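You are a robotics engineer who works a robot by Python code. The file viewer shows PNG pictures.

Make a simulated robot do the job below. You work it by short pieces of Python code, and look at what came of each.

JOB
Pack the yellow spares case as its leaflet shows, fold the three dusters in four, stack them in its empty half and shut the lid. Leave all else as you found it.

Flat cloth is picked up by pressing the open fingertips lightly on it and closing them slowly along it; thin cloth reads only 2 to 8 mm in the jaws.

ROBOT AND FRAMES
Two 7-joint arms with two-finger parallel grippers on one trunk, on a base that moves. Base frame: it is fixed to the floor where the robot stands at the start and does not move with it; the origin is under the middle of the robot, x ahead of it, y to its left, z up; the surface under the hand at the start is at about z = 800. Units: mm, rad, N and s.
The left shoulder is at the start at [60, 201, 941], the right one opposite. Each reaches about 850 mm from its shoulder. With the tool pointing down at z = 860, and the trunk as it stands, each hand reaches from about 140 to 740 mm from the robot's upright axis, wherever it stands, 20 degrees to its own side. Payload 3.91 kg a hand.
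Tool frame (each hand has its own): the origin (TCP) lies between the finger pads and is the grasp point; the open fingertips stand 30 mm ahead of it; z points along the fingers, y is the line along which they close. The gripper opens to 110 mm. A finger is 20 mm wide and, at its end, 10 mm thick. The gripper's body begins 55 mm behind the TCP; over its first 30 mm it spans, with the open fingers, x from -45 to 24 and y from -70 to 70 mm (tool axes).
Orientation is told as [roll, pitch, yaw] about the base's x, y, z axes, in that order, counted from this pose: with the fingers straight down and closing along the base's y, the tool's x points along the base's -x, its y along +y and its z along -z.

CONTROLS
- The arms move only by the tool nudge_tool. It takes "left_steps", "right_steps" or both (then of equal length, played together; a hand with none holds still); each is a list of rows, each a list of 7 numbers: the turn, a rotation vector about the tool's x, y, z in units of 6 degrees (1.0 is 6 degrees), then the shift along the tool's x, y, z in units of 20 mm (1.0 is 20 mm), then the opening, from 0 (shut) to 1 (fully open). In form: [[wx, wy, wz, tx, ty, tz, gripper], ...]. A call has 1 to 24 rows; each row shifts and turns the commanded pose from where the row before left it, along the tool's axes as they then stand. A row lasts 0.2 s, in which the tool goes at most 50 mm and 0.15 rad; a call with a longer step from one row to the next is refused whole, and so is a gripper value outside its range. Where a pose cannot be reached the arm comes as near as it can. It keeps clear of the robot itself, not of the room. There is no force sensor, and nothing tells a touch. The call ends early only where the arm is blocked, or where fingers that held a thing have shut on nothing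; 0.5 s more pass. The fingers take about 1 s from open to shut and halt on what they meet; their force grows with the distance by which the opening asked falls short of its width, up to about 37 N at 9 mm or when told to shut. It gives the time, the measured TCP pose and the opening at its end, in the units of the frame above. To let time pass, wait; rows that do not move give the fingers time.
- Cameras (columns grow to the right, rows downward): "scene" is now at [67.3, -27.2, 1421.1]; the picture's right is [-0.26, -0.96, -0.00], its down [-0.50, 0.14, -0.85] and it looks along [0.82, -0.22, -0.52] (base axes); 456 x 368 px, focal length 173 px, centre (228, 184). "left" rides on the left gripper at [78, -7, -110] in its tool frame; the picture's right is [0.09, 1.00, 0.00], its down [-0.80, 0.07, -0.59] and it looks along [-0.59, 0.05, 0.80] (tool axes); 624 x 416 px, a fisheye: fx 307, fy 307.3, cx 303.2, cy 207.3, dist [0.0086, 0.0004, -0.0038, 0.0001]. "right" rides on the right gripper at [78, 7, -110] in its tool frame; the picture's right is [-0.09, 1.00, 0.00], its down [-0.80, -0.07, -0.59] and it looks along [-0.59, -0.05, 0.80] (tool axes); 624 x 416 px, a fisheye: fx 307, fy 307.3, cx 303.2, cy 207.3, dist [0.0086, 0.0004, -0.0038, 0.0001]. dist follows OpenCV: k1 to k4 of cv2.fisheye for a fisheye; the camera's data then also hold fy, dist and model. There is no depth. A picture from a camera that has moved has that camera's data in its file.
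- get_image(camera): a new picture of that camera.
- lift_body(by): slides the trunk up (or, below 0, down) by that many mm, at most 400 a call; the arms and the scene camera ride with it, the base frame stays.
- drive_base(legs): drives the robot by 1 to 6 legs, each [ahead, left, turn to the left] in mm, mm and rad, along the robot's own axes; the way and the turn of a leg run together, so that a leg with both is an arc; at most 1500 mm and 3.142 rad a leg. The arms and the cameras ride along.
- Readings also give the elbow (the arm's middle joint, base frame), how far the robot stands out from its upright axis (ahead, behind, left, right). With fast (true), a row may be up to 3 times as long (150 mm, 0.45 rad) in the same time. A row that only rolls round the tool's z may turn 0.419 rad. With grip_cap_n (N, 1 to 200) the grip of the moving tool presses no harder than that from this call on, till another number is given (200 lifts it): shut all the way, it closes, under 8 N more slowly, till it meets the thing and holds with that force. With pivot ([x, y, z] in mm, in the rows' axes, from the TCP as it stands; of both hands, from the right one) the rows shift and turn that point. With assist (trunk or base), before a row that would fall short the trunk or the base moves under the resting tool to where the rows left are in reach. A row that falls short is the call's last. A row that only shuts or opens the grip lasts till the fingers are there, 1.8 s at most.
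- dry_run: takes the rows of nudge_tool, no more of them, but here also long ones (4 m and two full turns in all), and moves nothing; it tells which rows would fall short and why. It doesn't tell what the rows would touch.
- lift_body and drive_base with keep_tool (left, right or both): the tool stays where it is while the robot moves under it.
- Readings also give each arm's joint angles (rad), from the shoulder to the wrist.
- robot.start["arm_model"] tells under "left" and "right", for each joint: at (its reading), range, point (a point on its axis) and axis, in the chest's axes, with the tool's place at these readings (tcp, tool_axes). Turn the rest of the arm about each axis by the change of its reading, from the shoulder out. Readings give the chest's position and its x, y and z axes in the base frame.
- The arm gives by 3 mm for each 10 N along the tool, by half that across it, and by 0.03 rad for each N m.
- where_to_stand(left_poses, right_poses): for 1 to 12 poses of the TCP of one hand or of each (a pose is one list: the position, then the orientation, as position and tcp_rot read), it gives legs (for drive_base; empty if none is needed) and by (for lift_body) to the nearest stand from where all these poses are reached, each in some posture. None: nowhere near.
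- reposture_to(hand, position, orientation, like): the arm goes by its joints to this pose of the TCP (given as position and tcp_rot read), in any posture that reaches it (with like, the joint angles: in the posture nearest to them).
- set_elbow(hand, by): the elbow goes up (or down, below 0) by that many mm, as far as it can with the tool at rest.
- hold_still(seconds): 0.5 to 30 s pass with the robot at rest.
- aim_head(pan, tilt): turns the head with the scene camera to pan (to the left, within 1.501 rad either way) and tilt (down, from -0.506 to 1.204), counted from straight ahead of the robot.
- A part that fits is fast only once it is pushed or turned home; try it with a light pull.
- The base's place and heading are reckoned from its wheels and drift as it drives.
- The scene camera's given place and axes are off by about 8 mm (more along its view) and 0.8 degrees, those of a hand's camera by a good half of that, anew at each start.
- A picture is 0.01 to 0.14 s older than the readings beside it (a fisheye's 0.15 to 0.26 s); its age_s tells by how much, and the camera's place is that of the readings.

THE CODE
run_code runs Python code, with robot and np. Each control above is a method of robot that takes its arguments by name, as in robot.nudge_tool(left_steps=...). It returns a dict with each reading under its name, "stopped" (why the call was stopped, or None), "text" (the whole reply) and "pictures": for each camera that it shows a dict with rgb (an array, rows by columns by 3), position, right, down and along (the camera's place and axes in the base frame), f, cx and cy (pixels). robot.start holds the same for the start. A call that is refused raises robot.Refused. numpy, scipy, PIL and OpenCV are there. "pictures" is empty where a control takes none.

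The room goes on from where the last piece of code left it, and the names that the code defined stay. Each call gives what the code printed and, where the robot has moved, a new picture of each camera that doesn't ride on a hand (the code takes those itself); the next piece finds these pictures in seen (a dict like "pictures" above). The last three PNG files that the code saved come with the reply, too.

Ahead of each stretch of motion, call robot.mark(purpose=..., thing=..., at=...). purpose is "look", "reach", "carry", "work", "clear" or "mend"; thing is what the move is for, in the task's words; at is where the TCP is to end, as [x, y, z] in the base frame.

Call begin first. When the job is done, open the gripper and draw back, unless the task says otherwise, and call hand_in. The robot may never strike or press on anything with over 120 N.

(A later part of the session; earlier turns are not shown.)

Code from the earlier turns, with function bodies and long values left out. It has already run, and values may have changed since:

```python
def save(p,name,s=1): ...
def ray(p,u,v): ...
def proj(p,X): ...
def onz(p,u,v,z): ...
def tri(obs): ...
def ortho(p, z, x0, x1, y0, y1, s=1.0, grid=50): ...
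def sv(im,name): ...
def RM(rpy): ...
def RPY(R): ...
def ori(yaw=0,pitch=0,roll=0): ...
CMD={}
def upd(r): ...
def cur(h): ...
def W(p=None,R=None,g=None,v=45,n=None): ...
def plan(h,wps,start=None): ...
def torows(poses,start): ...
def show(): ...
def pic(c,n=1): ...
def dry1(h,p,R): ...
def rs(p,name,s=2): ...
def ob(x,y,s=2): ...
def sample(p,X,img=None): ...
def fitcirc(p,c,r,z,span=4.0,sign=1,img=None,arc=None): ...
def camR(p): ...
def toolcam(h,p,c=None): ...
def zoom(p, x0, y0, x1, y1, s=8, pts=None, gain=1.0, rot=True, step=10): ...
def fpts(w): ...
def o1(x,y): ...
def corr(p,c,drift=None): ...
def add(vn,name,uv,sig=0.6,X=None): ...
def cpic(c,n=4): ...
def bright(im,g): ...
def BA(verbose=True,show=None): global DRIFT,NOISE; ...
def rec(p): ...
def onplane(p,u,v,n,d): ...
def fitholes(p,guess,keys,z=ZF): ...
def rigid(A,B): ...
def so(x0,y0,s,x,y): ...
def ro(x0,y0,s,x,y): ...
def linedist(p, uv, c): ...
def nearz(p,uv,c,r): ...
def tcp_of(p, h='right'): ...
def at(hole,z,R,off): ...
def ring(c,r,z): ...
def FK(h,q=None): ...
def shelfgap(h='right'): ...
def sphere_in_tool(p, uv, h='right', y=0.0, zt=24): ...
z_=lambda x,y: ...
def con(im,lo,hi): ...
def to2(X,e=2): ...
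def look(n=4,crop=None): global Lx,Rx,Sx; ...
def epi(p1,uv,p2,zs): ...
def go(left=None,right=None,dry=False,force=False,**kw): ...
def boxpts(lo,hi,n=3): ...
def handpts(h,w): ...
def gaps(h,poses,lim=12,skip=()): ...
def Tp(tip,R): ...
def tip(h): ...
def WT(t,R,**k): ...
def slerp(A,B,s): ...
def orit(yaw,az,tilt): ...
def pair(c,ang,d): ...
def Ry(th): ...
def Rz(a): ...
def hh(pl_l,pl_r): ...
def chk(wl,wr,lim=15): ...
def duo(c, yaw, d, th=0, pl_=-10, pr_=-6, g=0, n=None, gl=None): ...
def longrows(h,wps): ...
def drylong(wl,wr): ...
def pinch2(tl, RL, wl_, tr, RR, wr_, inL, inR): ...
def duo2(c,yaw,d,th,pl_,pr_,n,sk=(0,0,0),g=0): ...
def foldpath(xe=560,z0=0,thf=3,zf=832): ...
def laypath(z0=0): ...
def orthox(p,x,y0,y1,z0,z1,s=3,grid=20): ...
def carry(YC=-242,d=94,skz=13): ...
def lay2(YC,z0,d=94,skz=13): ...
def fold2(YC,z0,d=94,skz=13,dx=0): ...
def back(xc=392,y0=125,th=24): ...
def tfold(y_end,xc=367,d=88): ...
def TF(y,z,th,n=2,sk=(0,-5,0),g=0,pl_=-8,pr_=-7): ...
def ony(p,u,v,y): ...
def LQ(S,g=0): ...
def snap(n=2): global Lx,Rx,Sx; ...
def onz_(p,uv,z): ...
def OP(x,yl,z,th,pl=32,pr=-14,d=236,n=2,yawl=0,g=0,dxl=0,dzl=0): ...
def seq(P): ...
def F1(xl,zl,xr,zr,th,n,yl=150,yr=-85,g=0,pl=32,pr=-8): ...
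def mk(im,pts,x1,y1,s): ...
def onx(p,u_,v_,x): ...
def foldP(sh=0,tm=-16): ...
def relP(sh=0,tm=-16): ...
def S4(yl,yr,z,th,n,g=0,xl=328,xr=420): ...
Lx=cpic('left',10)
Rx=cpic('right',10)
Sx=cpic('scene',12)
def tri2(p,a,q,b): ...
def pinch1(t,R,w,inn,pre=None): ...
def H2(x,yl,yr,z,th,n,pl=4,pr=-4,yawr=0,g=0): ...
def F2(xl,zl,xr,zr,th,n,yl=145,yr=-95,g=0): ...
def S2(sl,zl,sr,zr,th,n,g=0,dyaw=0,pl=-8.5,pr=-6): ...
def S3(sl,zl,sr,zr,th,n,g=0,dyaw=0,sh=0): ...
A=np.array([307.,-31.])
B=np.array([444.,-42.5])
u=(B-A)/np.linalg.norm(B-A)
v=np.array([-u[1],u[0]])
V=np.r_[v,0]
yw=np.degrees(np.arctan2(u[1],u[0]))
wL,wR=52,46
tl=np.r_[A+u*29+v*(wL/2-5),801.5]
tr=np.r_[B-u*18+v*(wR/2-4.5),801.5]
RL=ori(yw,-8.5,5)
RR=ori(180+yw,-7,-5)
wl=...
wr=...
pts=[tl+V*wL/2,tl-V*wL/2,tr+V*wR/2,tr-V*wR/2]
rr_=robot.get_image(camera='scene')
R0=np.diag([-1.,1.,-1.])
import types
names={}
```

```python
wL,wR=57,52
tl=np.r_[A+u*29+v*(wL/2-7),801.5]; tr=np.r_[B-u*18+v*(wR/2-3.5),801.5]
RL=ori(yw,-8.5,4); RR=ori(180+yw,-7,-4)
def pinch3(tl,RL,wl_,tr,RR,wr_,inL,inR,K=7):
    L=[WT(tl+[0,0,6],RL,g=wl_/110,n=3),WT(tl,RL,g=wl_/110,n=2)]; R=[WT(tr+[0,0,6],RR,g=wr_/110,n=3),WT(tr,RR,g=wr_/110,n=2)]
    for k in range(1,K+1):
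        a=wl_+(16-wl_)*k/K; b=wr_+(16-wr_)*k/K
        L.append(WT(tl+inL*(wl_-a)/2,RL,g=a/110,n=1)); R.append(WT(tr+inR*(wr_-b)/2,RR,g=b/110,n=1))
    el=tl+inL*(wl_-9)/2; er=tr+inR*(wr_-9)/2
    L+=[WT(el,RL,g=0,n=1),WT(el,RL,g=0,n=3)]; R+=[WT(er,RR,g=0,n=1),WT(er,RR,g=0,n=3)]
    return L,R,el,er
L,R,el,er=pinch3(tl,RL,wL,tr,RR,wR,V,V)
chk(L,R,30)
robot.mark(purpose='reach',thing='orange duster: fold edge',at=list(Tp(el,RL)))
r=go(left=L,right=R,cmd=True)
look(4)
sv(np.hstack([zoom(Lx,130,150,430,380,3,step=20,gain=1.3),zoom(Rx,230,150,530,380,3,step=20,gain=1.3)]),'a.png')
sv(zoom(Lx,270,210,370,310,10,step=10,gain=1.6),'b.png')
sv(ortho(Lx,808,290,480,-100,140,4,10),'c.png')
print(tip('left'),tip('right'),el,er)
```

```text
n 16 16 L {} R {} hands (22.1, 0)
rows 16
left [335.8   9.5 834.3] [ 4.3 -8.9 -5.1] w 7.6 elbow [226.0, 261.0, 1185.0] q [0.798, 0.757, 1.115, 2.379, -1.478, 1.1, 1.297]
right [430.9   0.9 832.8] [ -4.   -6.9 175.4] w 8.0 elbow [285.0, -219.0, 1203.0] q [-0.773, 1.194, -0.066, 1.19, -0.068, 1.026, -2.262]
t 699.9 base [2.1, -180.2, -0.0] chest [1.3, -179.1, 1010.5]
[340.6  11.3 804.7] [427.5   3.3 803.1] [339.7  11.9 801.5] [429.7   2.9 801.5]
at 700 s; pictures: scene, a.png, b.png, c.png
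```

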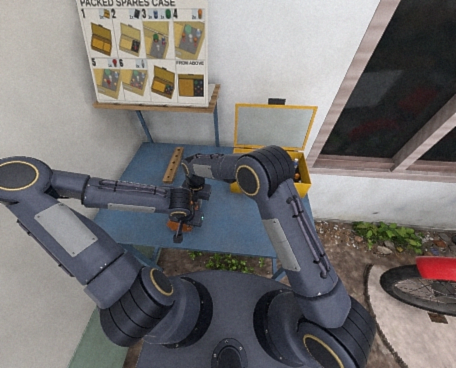

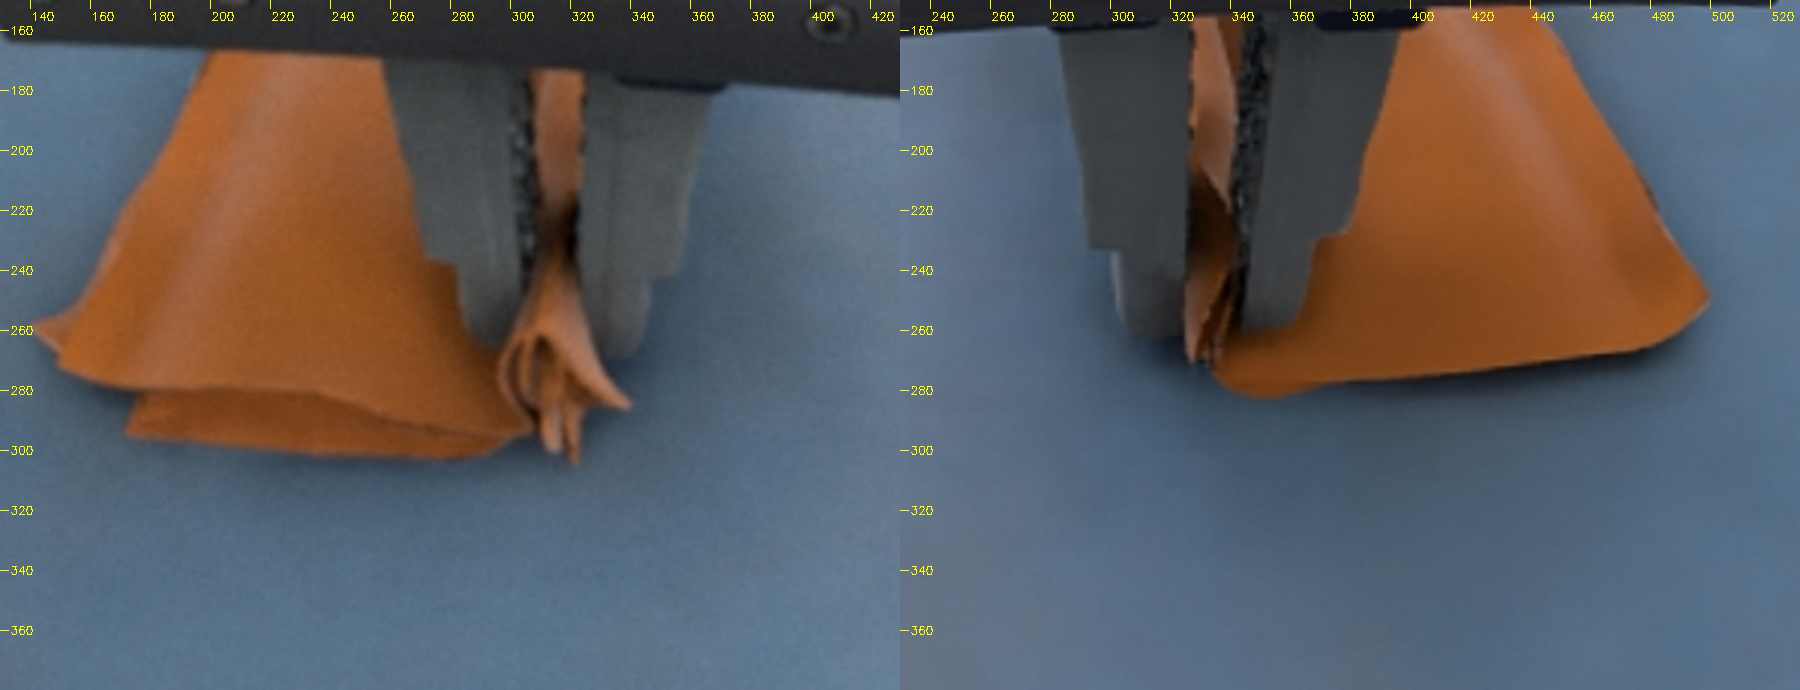

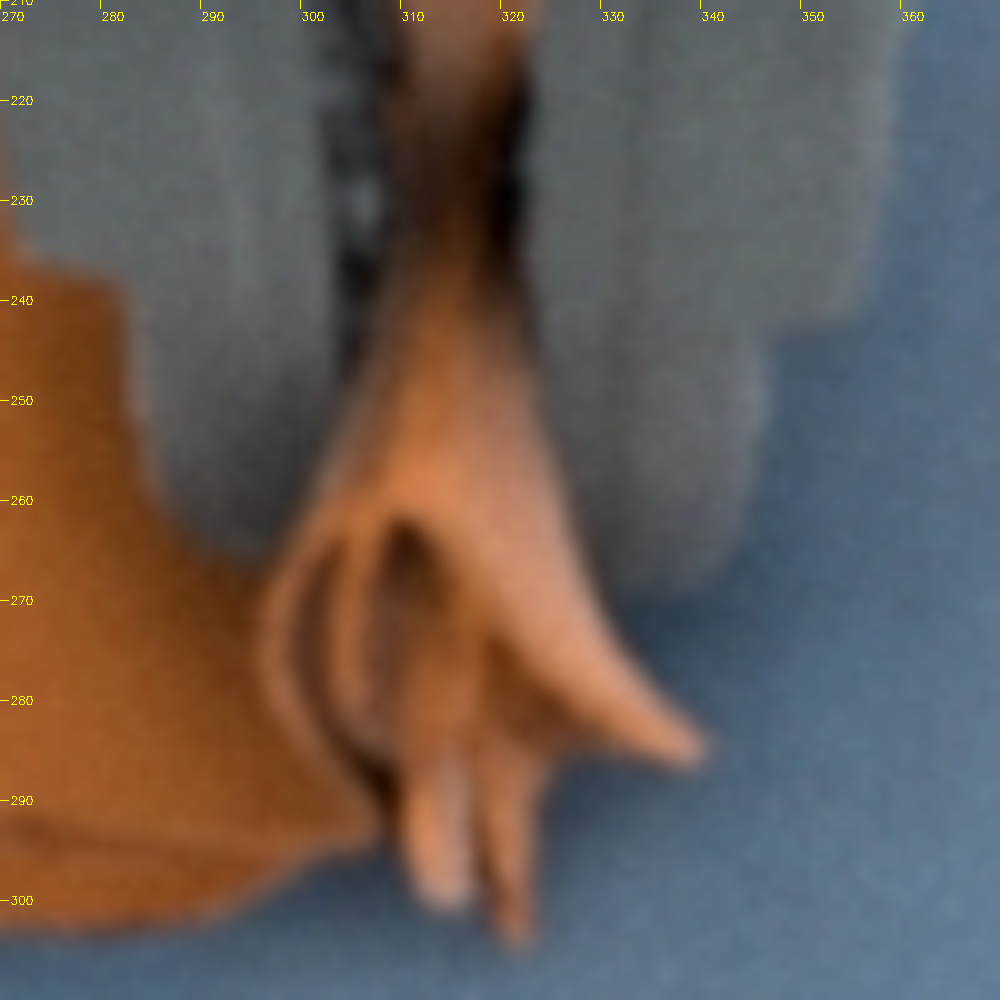

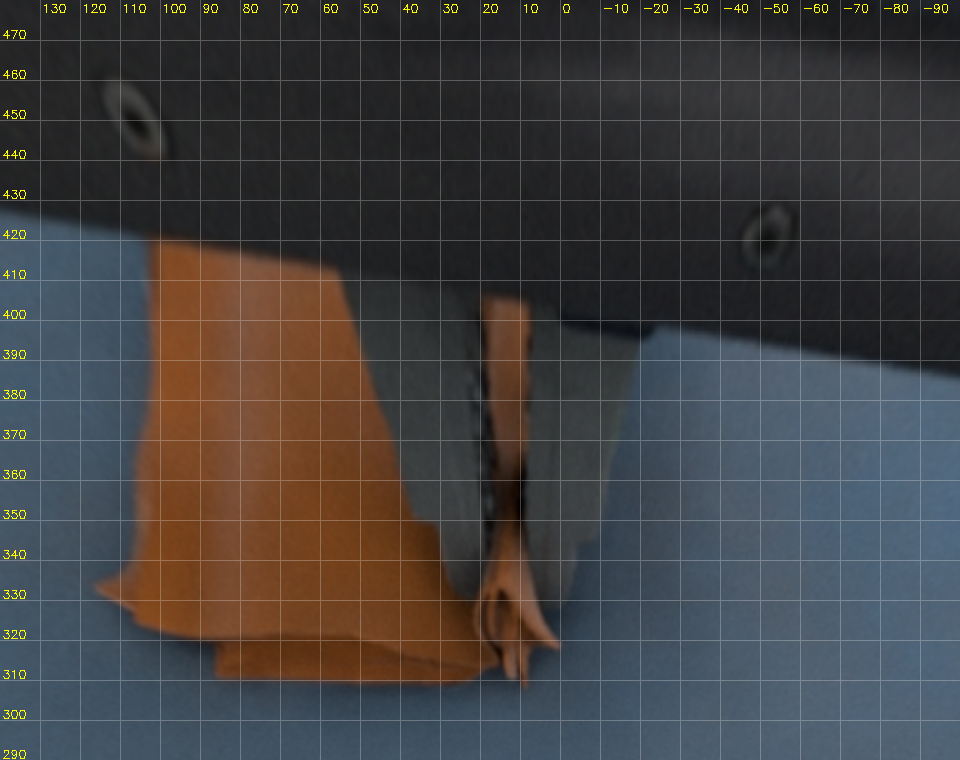

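```python
d=90.0
C=[([385,12,826],-5.5,7,2),([386,32,864],-7,14,3),([388,42,905],-10,18,2),([392,30,950],-15,20,2),([408,-15,1000],-25,20,3)]
P=[duo2(c,y_,d,th,-8.5,-7,n) for c,y_,th,n in C]
wl,wr=seq(P); chk(wl,wr,40)
robot.mark(purpose='carry',thing='orange duster: to the empty half of the case',at=[610,-192,1062])
r=go(left=wl,right=wr,cmd=True)
look(4)
sv(zoom(Lx,220,170,450,416,4,step=20,gain=1.3),'b.png')
sv(zoom(Rx,200,170,430,416,4,step=20,gain=1.3),'c.png')
sv(zoom(Sx,150,130,270,240,8,rot=False),'a.png')
```

```text
n 12 12 L {} R {} hands (22.2, 0)
rows 12
left [ 358.5   -2.6 1026.4] [ 20.3  -8.  -28. ] w 5.3 elbow [148.0, 213.0, 1277.0] q [0.808, 0.374, 1.578, 2.103, -0.997, 1.468, 0.646]
right [ 445.7  -43.6 1027.1] [-20.1  -6.7 157.3] w 7.2 elbow [224.0, -330.0, 1302.0] q [-0.733, 0.716, -0.044, 1.361, 0.028, 1.028, -2.051]
t 702.8 base [2.1, -180.1, -0.0] chest [1.9, -178.7, 1011.6]
at 703 s; pictures: scene, b.png, c.png, a.png
```

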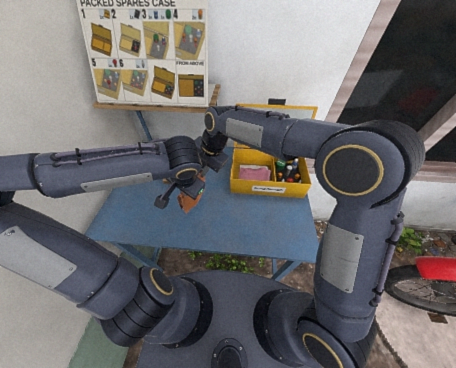

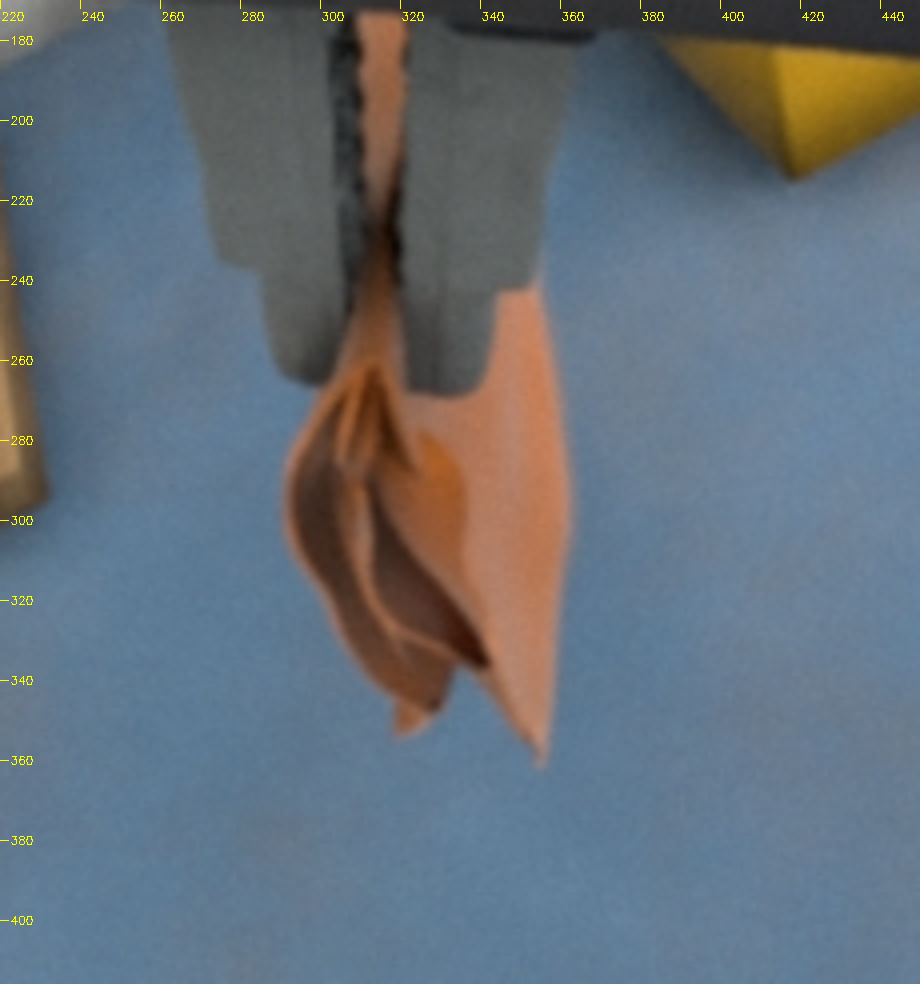

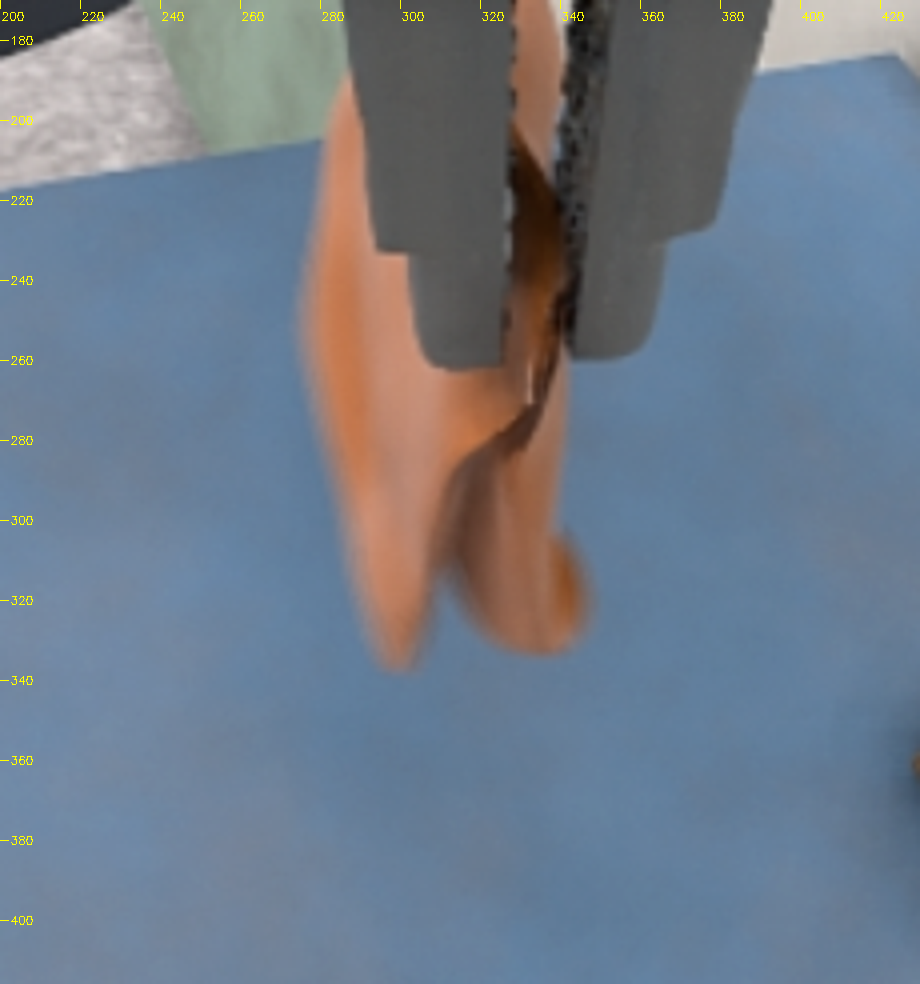

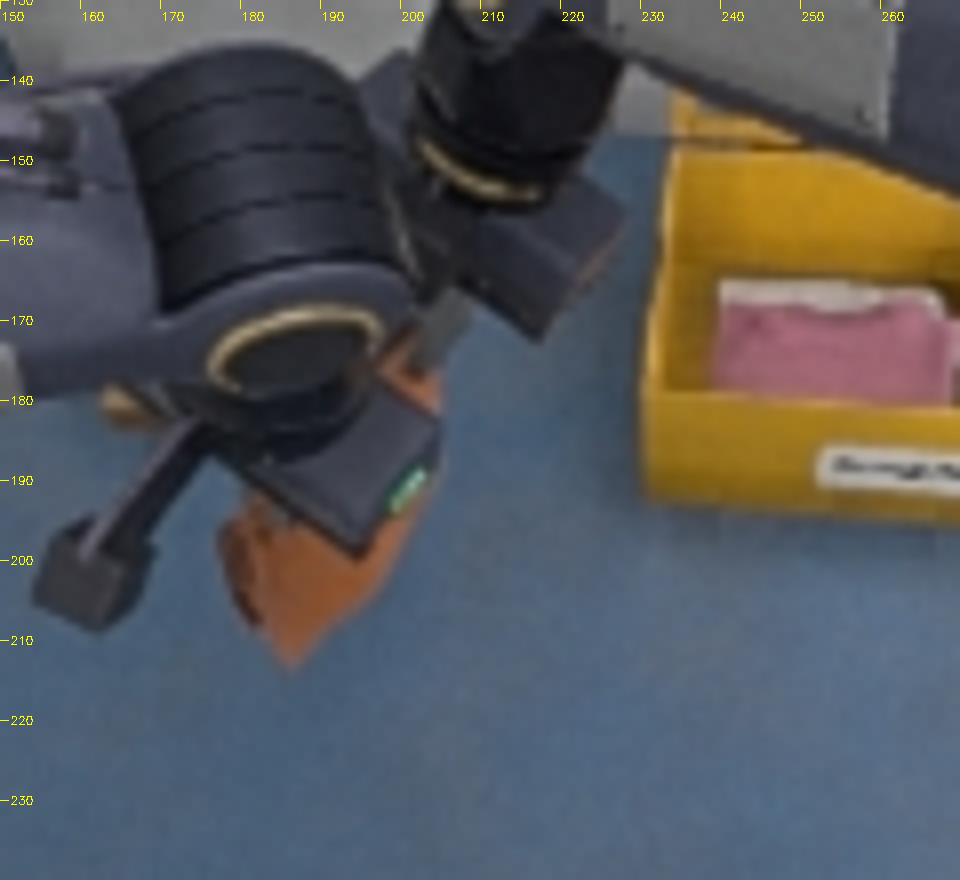

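```python
C=[([470,-125,1052],-54,22,5),([560,-212,1052],-82,24,5),([630,-240,1005],-90,26,4)]
P=[duo2(c,y_,d,th,-8.5,-7,n) for c,y_,th,n in C]
wl,wr=seq(P); chk(wl,wr,40)
robot.mark(purpose='carry',thing='orange duster: to the empty half of the case',at=list(wl[-1]['p']))
r=go(left=wl,right=wr,cmd=True)
upd(robot.hold_still(seconds=0.5))
look(3)
sv(zoom(Lx,200,150,520,416,3,step=20,gain=1.2),'b.png')
sv(zoom(Rx,130,150,450,416,3,step=20,gain=1.2),'c.png')
sv(con(zoom(Sx,225,125,300,190,14,rot=False,step=5),20,190),'a.png')
print(tip('left'),tip('right'))
```

```text
n 14 14 L {} R {} hands (19.8, 1)
rows 14
left [ 616.7 -190.6 1029.5] [ 26.3  -7.4 -93.8] w 5.3 elbow [358.0, 96.0, 1156.0] q [0.077, 1.07, 1.218, 1.199, -1.464, 1.381, -0.611]
right [ 615.7 -286.7 1031.6] [-26.   -6.2  93.1] w 6.8 elbow [230.0, -370.0, 1303.0] q [-0.579, 0.649, -0.473, 1.325, -0.021, 0.824, -1.426]
t 707.1 base [2.1, -180.1, -0.0] chest [2.9, -179.4, 1011.0]
[ 629.7 -194.9 1002.9] [ 628.7 -283.1 1004.9]
at 708 s; pictures: scene, b.png, c.png, a.png
```

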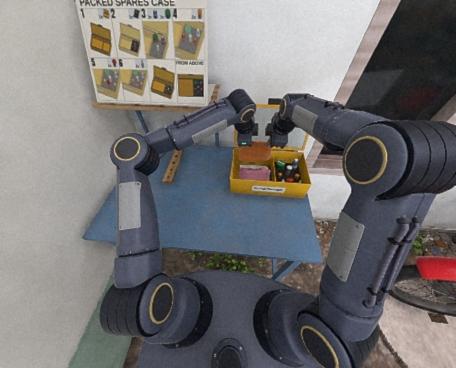

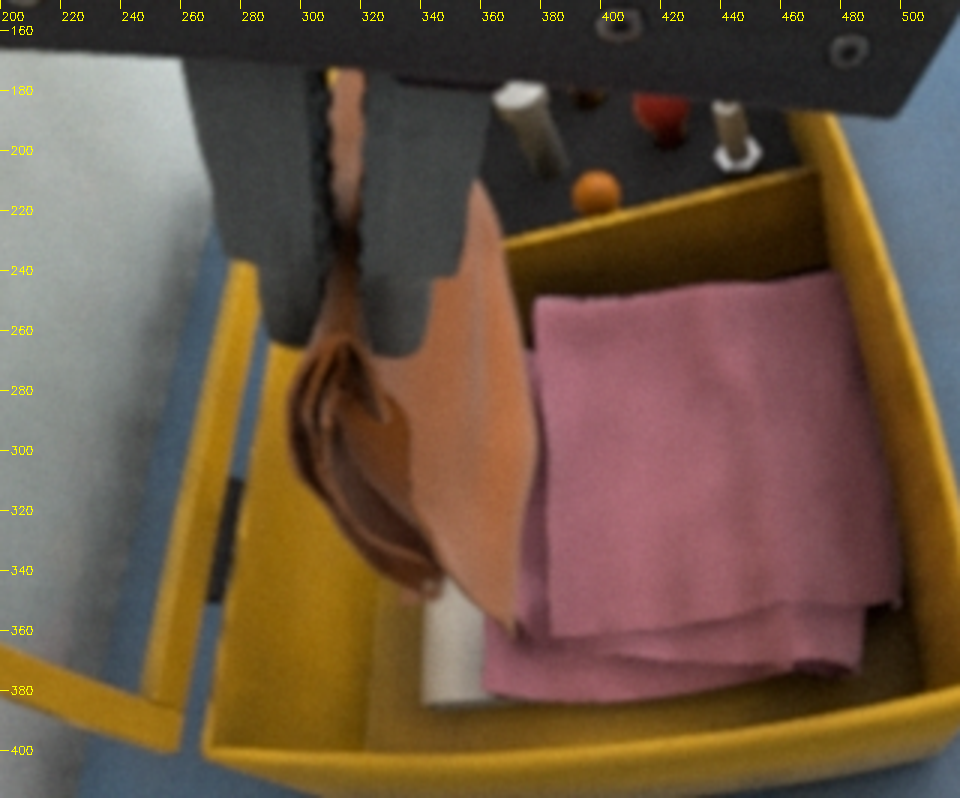

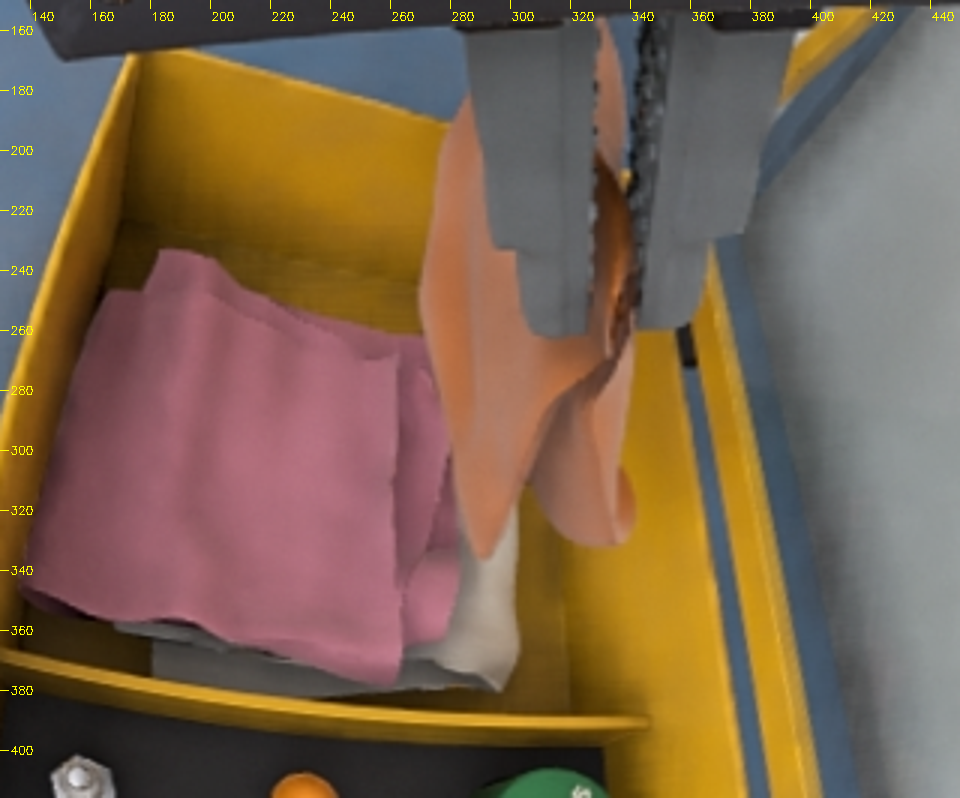

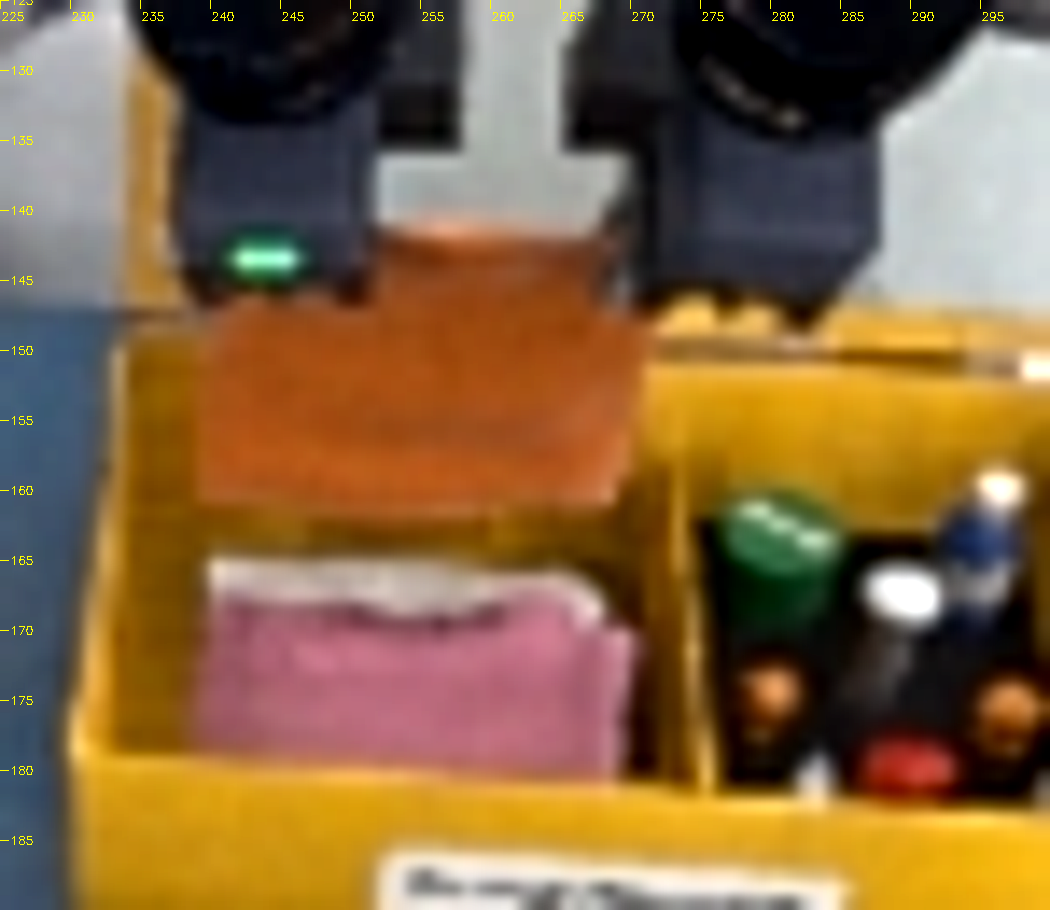

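```python
print('front-left',tri2(Sx,(238.6,160.3),Lx,o1(372,362)))
print('front-right',tri2(Sx,(268.3,160.6),Rx,o1(291,337)))
print('pink top back-left',tri2(Lx,o1(384,362),Rx,o1(262,268)))
print('pink top back-right',tri2(Lx,o1(379,249),Rx,o1(262,378)))
print('pink top front-left',tri2(Lx,o1(499,351),Rx,o1(167,247)))
print('pink front-right',tri2(Lx,o1(477,241),Rx,o1(138,345)))
for z in(900,915,930): print(z,'back-left',np.round(onz(Lx,*o1(342,350),z)),'back-right',np.round(onz(Rx,*o1(335,332),z)))
sv(ortho(Lx,826,500,730,-350,-120,4,10),'b.png')
sv(ortho(Rx,826,500,730,-350,-120,4,10),'c.png')
```

```text
front-left (array([ 631., -163.,  902.]), 1.1)
front-right (array([ 643., -296.,  901.]), 5.1)
pink top back-left (array([ 641., -185.,  826.]), 0.6)
pink top back-right (array([ 639., -315.,  841.]), 1.2)
pink top front-left (array([ 530., -179.,  817.]), 0.6)
pink front-right (array([ 526., -301.,  833.]), 2.9)
900 back-left [ 656. -176.  900.] back-right [ 685. -285.  900.]
915 back-left [ 650. -170.  915.] back-right [ 676. -292.  915.]
930 back-left [ 643. -165.  930.] back-right [ 668. -298.  930.]
at 708 s; pictures: b.png, c.png
```

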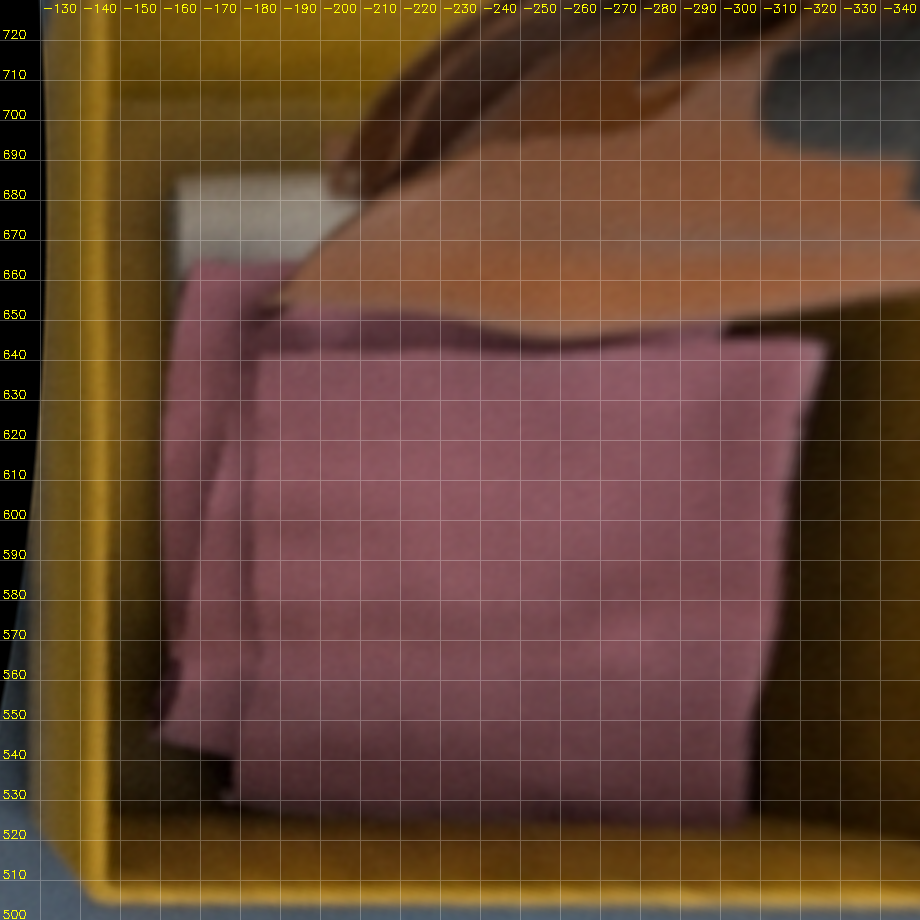

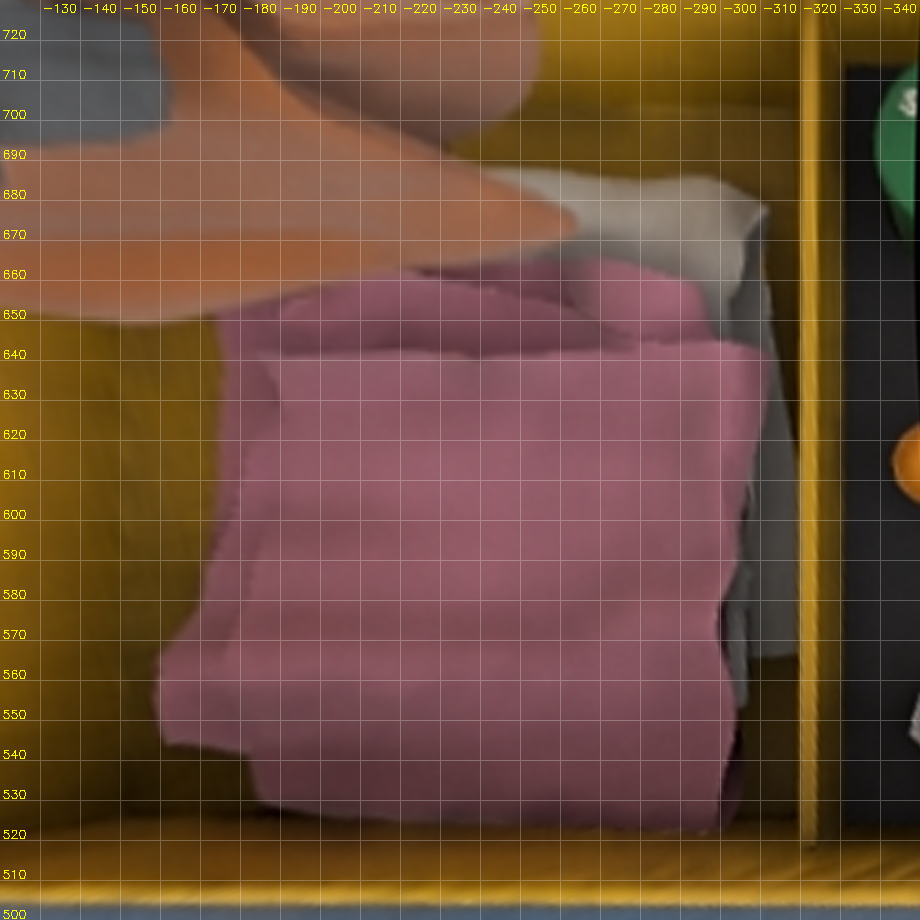

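```python
YC=-247
S=[([655,965],24,-5,-10,2),([678,936],21,-3,-12,3),([663,924],19,-3,-12,2),([640,914],16,-4,-11,2),([620,900],14,-6,-9,2),([604,882],11,-7,-8,2),([592,862],8,-8,-7,2),([586,847],5,-8,-7,2)]
wl,wr=LQ(S); chk(wl,wr,40); print(drylong(wl,wr))
print(shelfgap('left'))
```

```text
n 17 17 L {('cam', 'shelf'): (39.6, 2), ('body', 'lid3'): (36.2, 5), ('body', 'lid4'): (30.6, 4), ('body', 'lid5'): (37.1, 4), ('finger', 'lid0'): (32.4, 4), ('finger', 'lid1'): (37.0, 4), ('body', 'caseF'): (23.6, 16), ('body', 'caseL'): (36.2, 16)} R {('body', 'lid4'): (28.7, 4), ('body', 'lid3'): (31.3, 4), ('body', 'lid5'): (35.7, 4), ('finger', 'lid0'): (31.4, 4), ('finger', 'lid1'): (36.4, 4), ('finger', 'div'): (26.4, 16), ('body', 'caseF'): (24.3, 16)} hands (22.2, 0)
every row is in reach
(array([ 525.9, -159.9, 1212.8]), 108, 86)
at 708 s; pictures: scene
```

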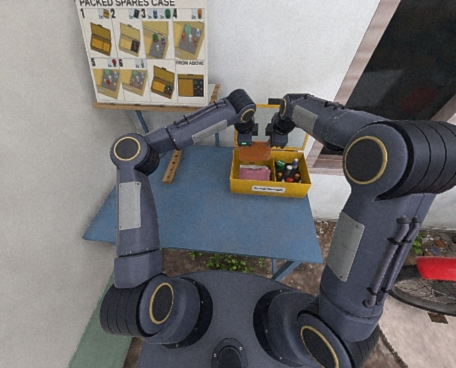

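```python
robot.mark(purpose='carry',thing='orange duster: lay it on the stack',at=list(wl[-1]['p']))
r=go(left=wl,right=wr,cmd=True)
look(4)
sv(np.hstack([zoom(Lx,100,150,400,416,3,step=20,gain=1.4),zoom(Rx,250,150,550,416,3,step=20,gain=1.4)]),'a.png')
sv(con(ortho(Lx,836,500,730,-350,-120,4,10),0,180),'b.png')
sv(con(ortho(Rx,836,500,730,-350,-120,4,10),0,180),'c.png')
print(tip('left'),tip('right'))
```

```text
rows 17
left [ 583.5 -196.7  874.2] [  5.2  -7.6 -90.9] w 4.9 elbow [386.0, 88.0, 1078.0] q [0.129, 1.312, 1.136, 1.183, -1.358, 1.408, -0.607]
right [ 581.5 -293.8  876. ] [-5.1 -6.9 90.6] w 6.8 elbow [300.0, -361.0, 1247.0] q [-0.4, 0.887, -0.391, 1.337, 0.079, 0.902, -1.494]
t 711.8 base [2.1, -180.1, -0.0] chest [3.2, -179.5, 1011.2]
[ 586.2 -200.7  844.6] [ 584.1 -290.2  846.3]
at 712 s; pictures: scene, a.png, b.png, c.png
```

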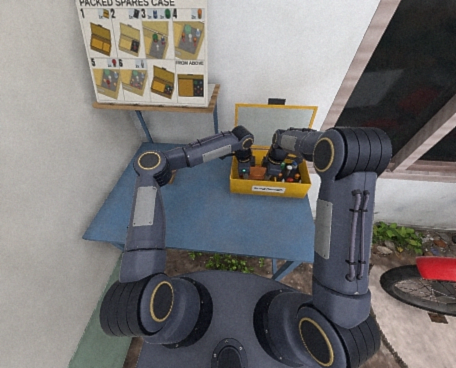

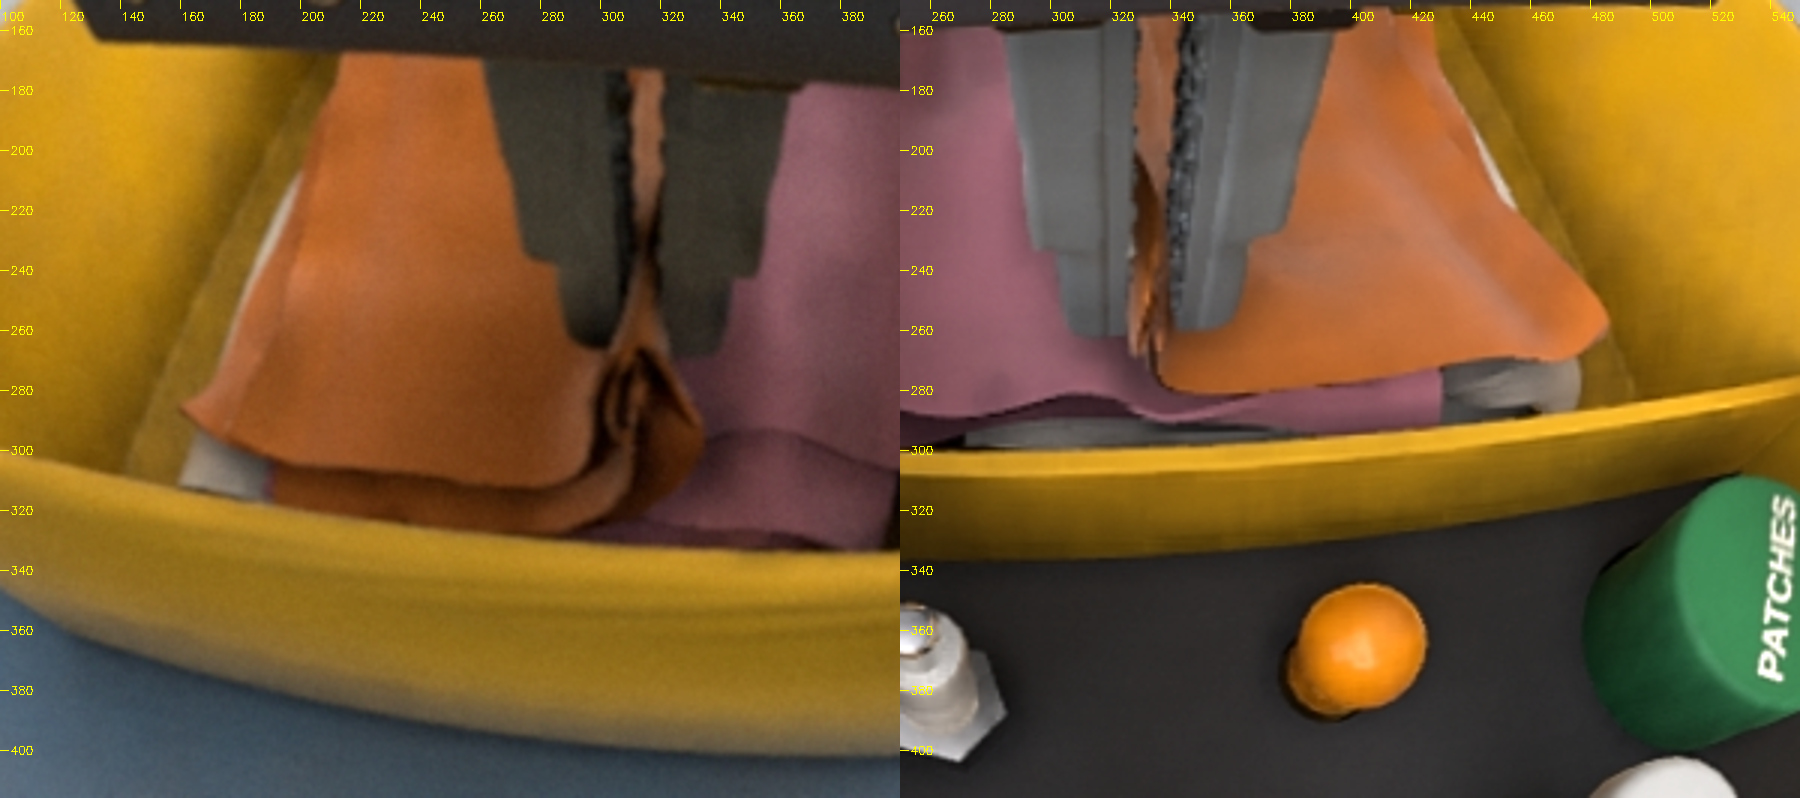

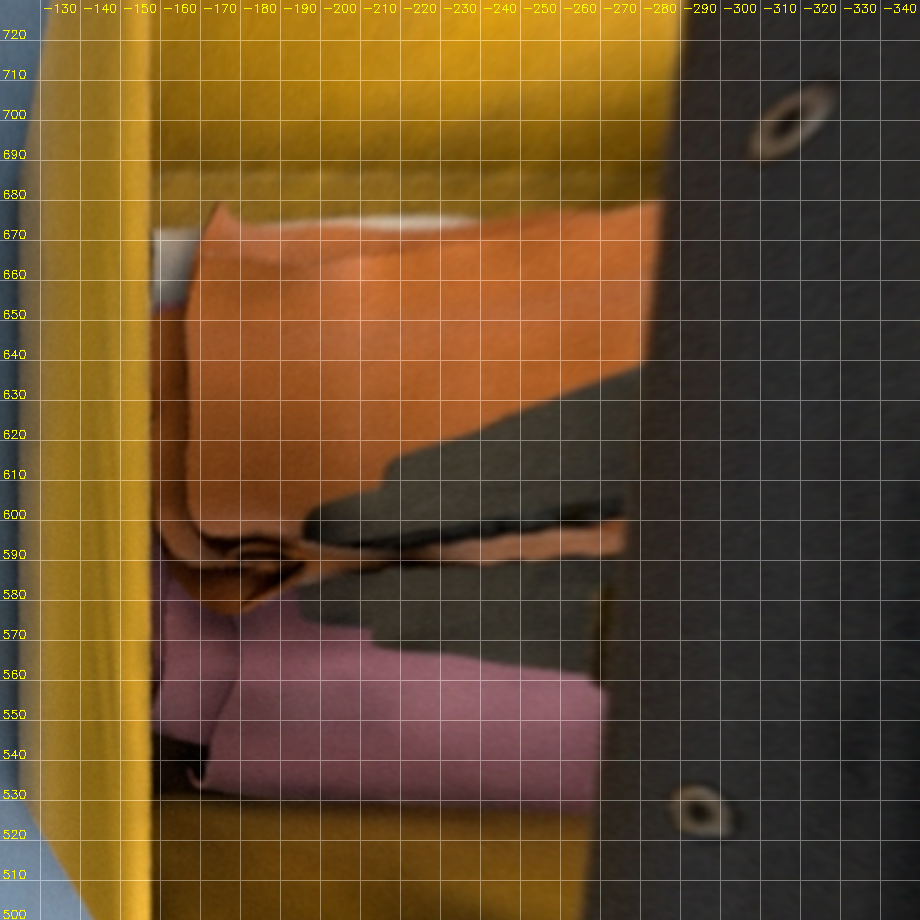

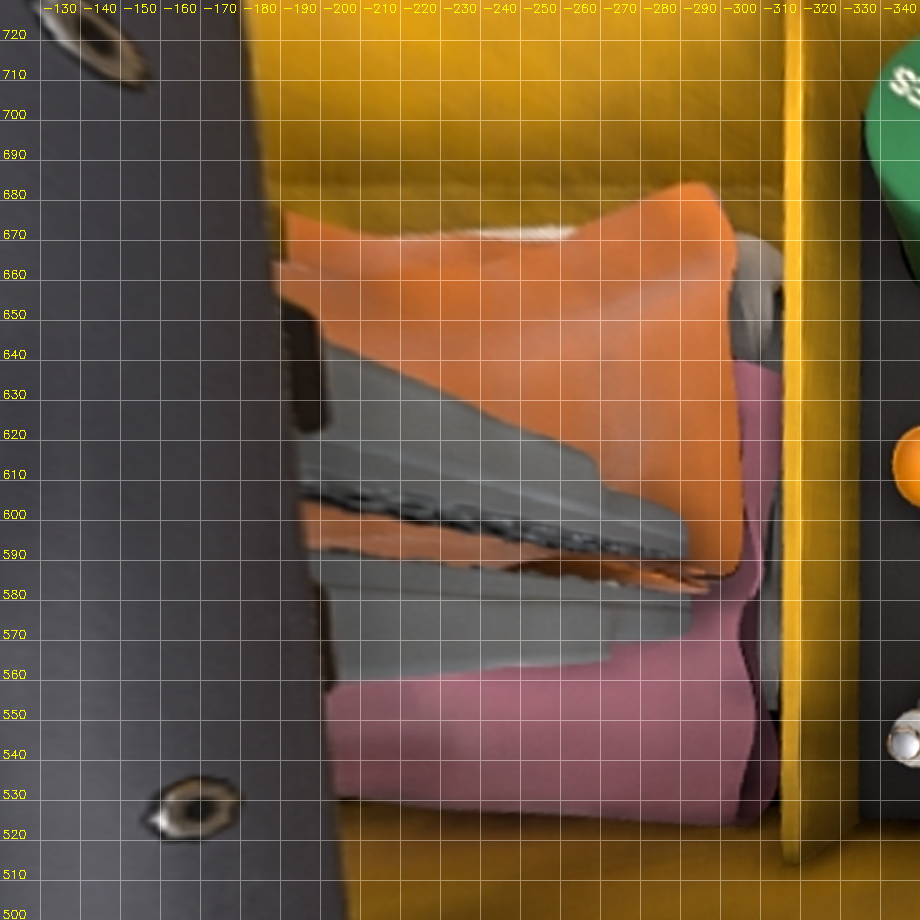

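```python
S=[([580,850],4,-8,-7,2),([580,850],4,-8,-7,2),([578,895],4,-8,-7,3)]
wl,wr=LQ(S,g=40/110); chk(wl,wr,20)
robot.mark(purpose='clear',thing='orange duster: let go',at=list(wl[-1]['p']))
r=go(left=wl,right=wr,cmd=True)
look(4)
sv(np.hstack([zoom(Lx,140,150,440,400,3,step=20,gain=1.4),zoom(Rx,210,150,510,400,3,step=20,gain=1.4)]),'a.png')
sv(con(ortho(Lx,838,500,730,-350,-120,4,10),0,180),'b.png')
sv(con(ortho(Rx,838,500,730,-350,-120,4,10),0,180),'c.png')
print(tip('left'),tip('right'))
```

```text
n 7 7 L {('finger', 'caseF'): (19.5, 3)} R {('finger', 'caseF'): (19.5, 1)} hands (22.3, 0)
rows 7
left [ 575.7 -196.7  922.6] [  4.4  -7.7 -90.8] w 39.9 elbow [382.0, 87.0, 1098.0] q [0.106, 1.255, 1.201, 1.162, -1.314, 1.508, -0.609]
right [ 574.6 -294.6  924.3] [-4.2 -6.9 90.5] w 39.9 elbow [280.0, -367.0, 1266.0] q [-0.435, 0.806, -0.398, 1.312, 0.052, 1.026, -1.464]
t 713.6 base [2.1, -180.1, -0.0] chest [3.2, -179.5, 1010.4]
[ 578.  -200.7  893. ] [ 576.8 -291.   894.6]
at 714 s; pictures: scene, a.png, b.png, c.png
```

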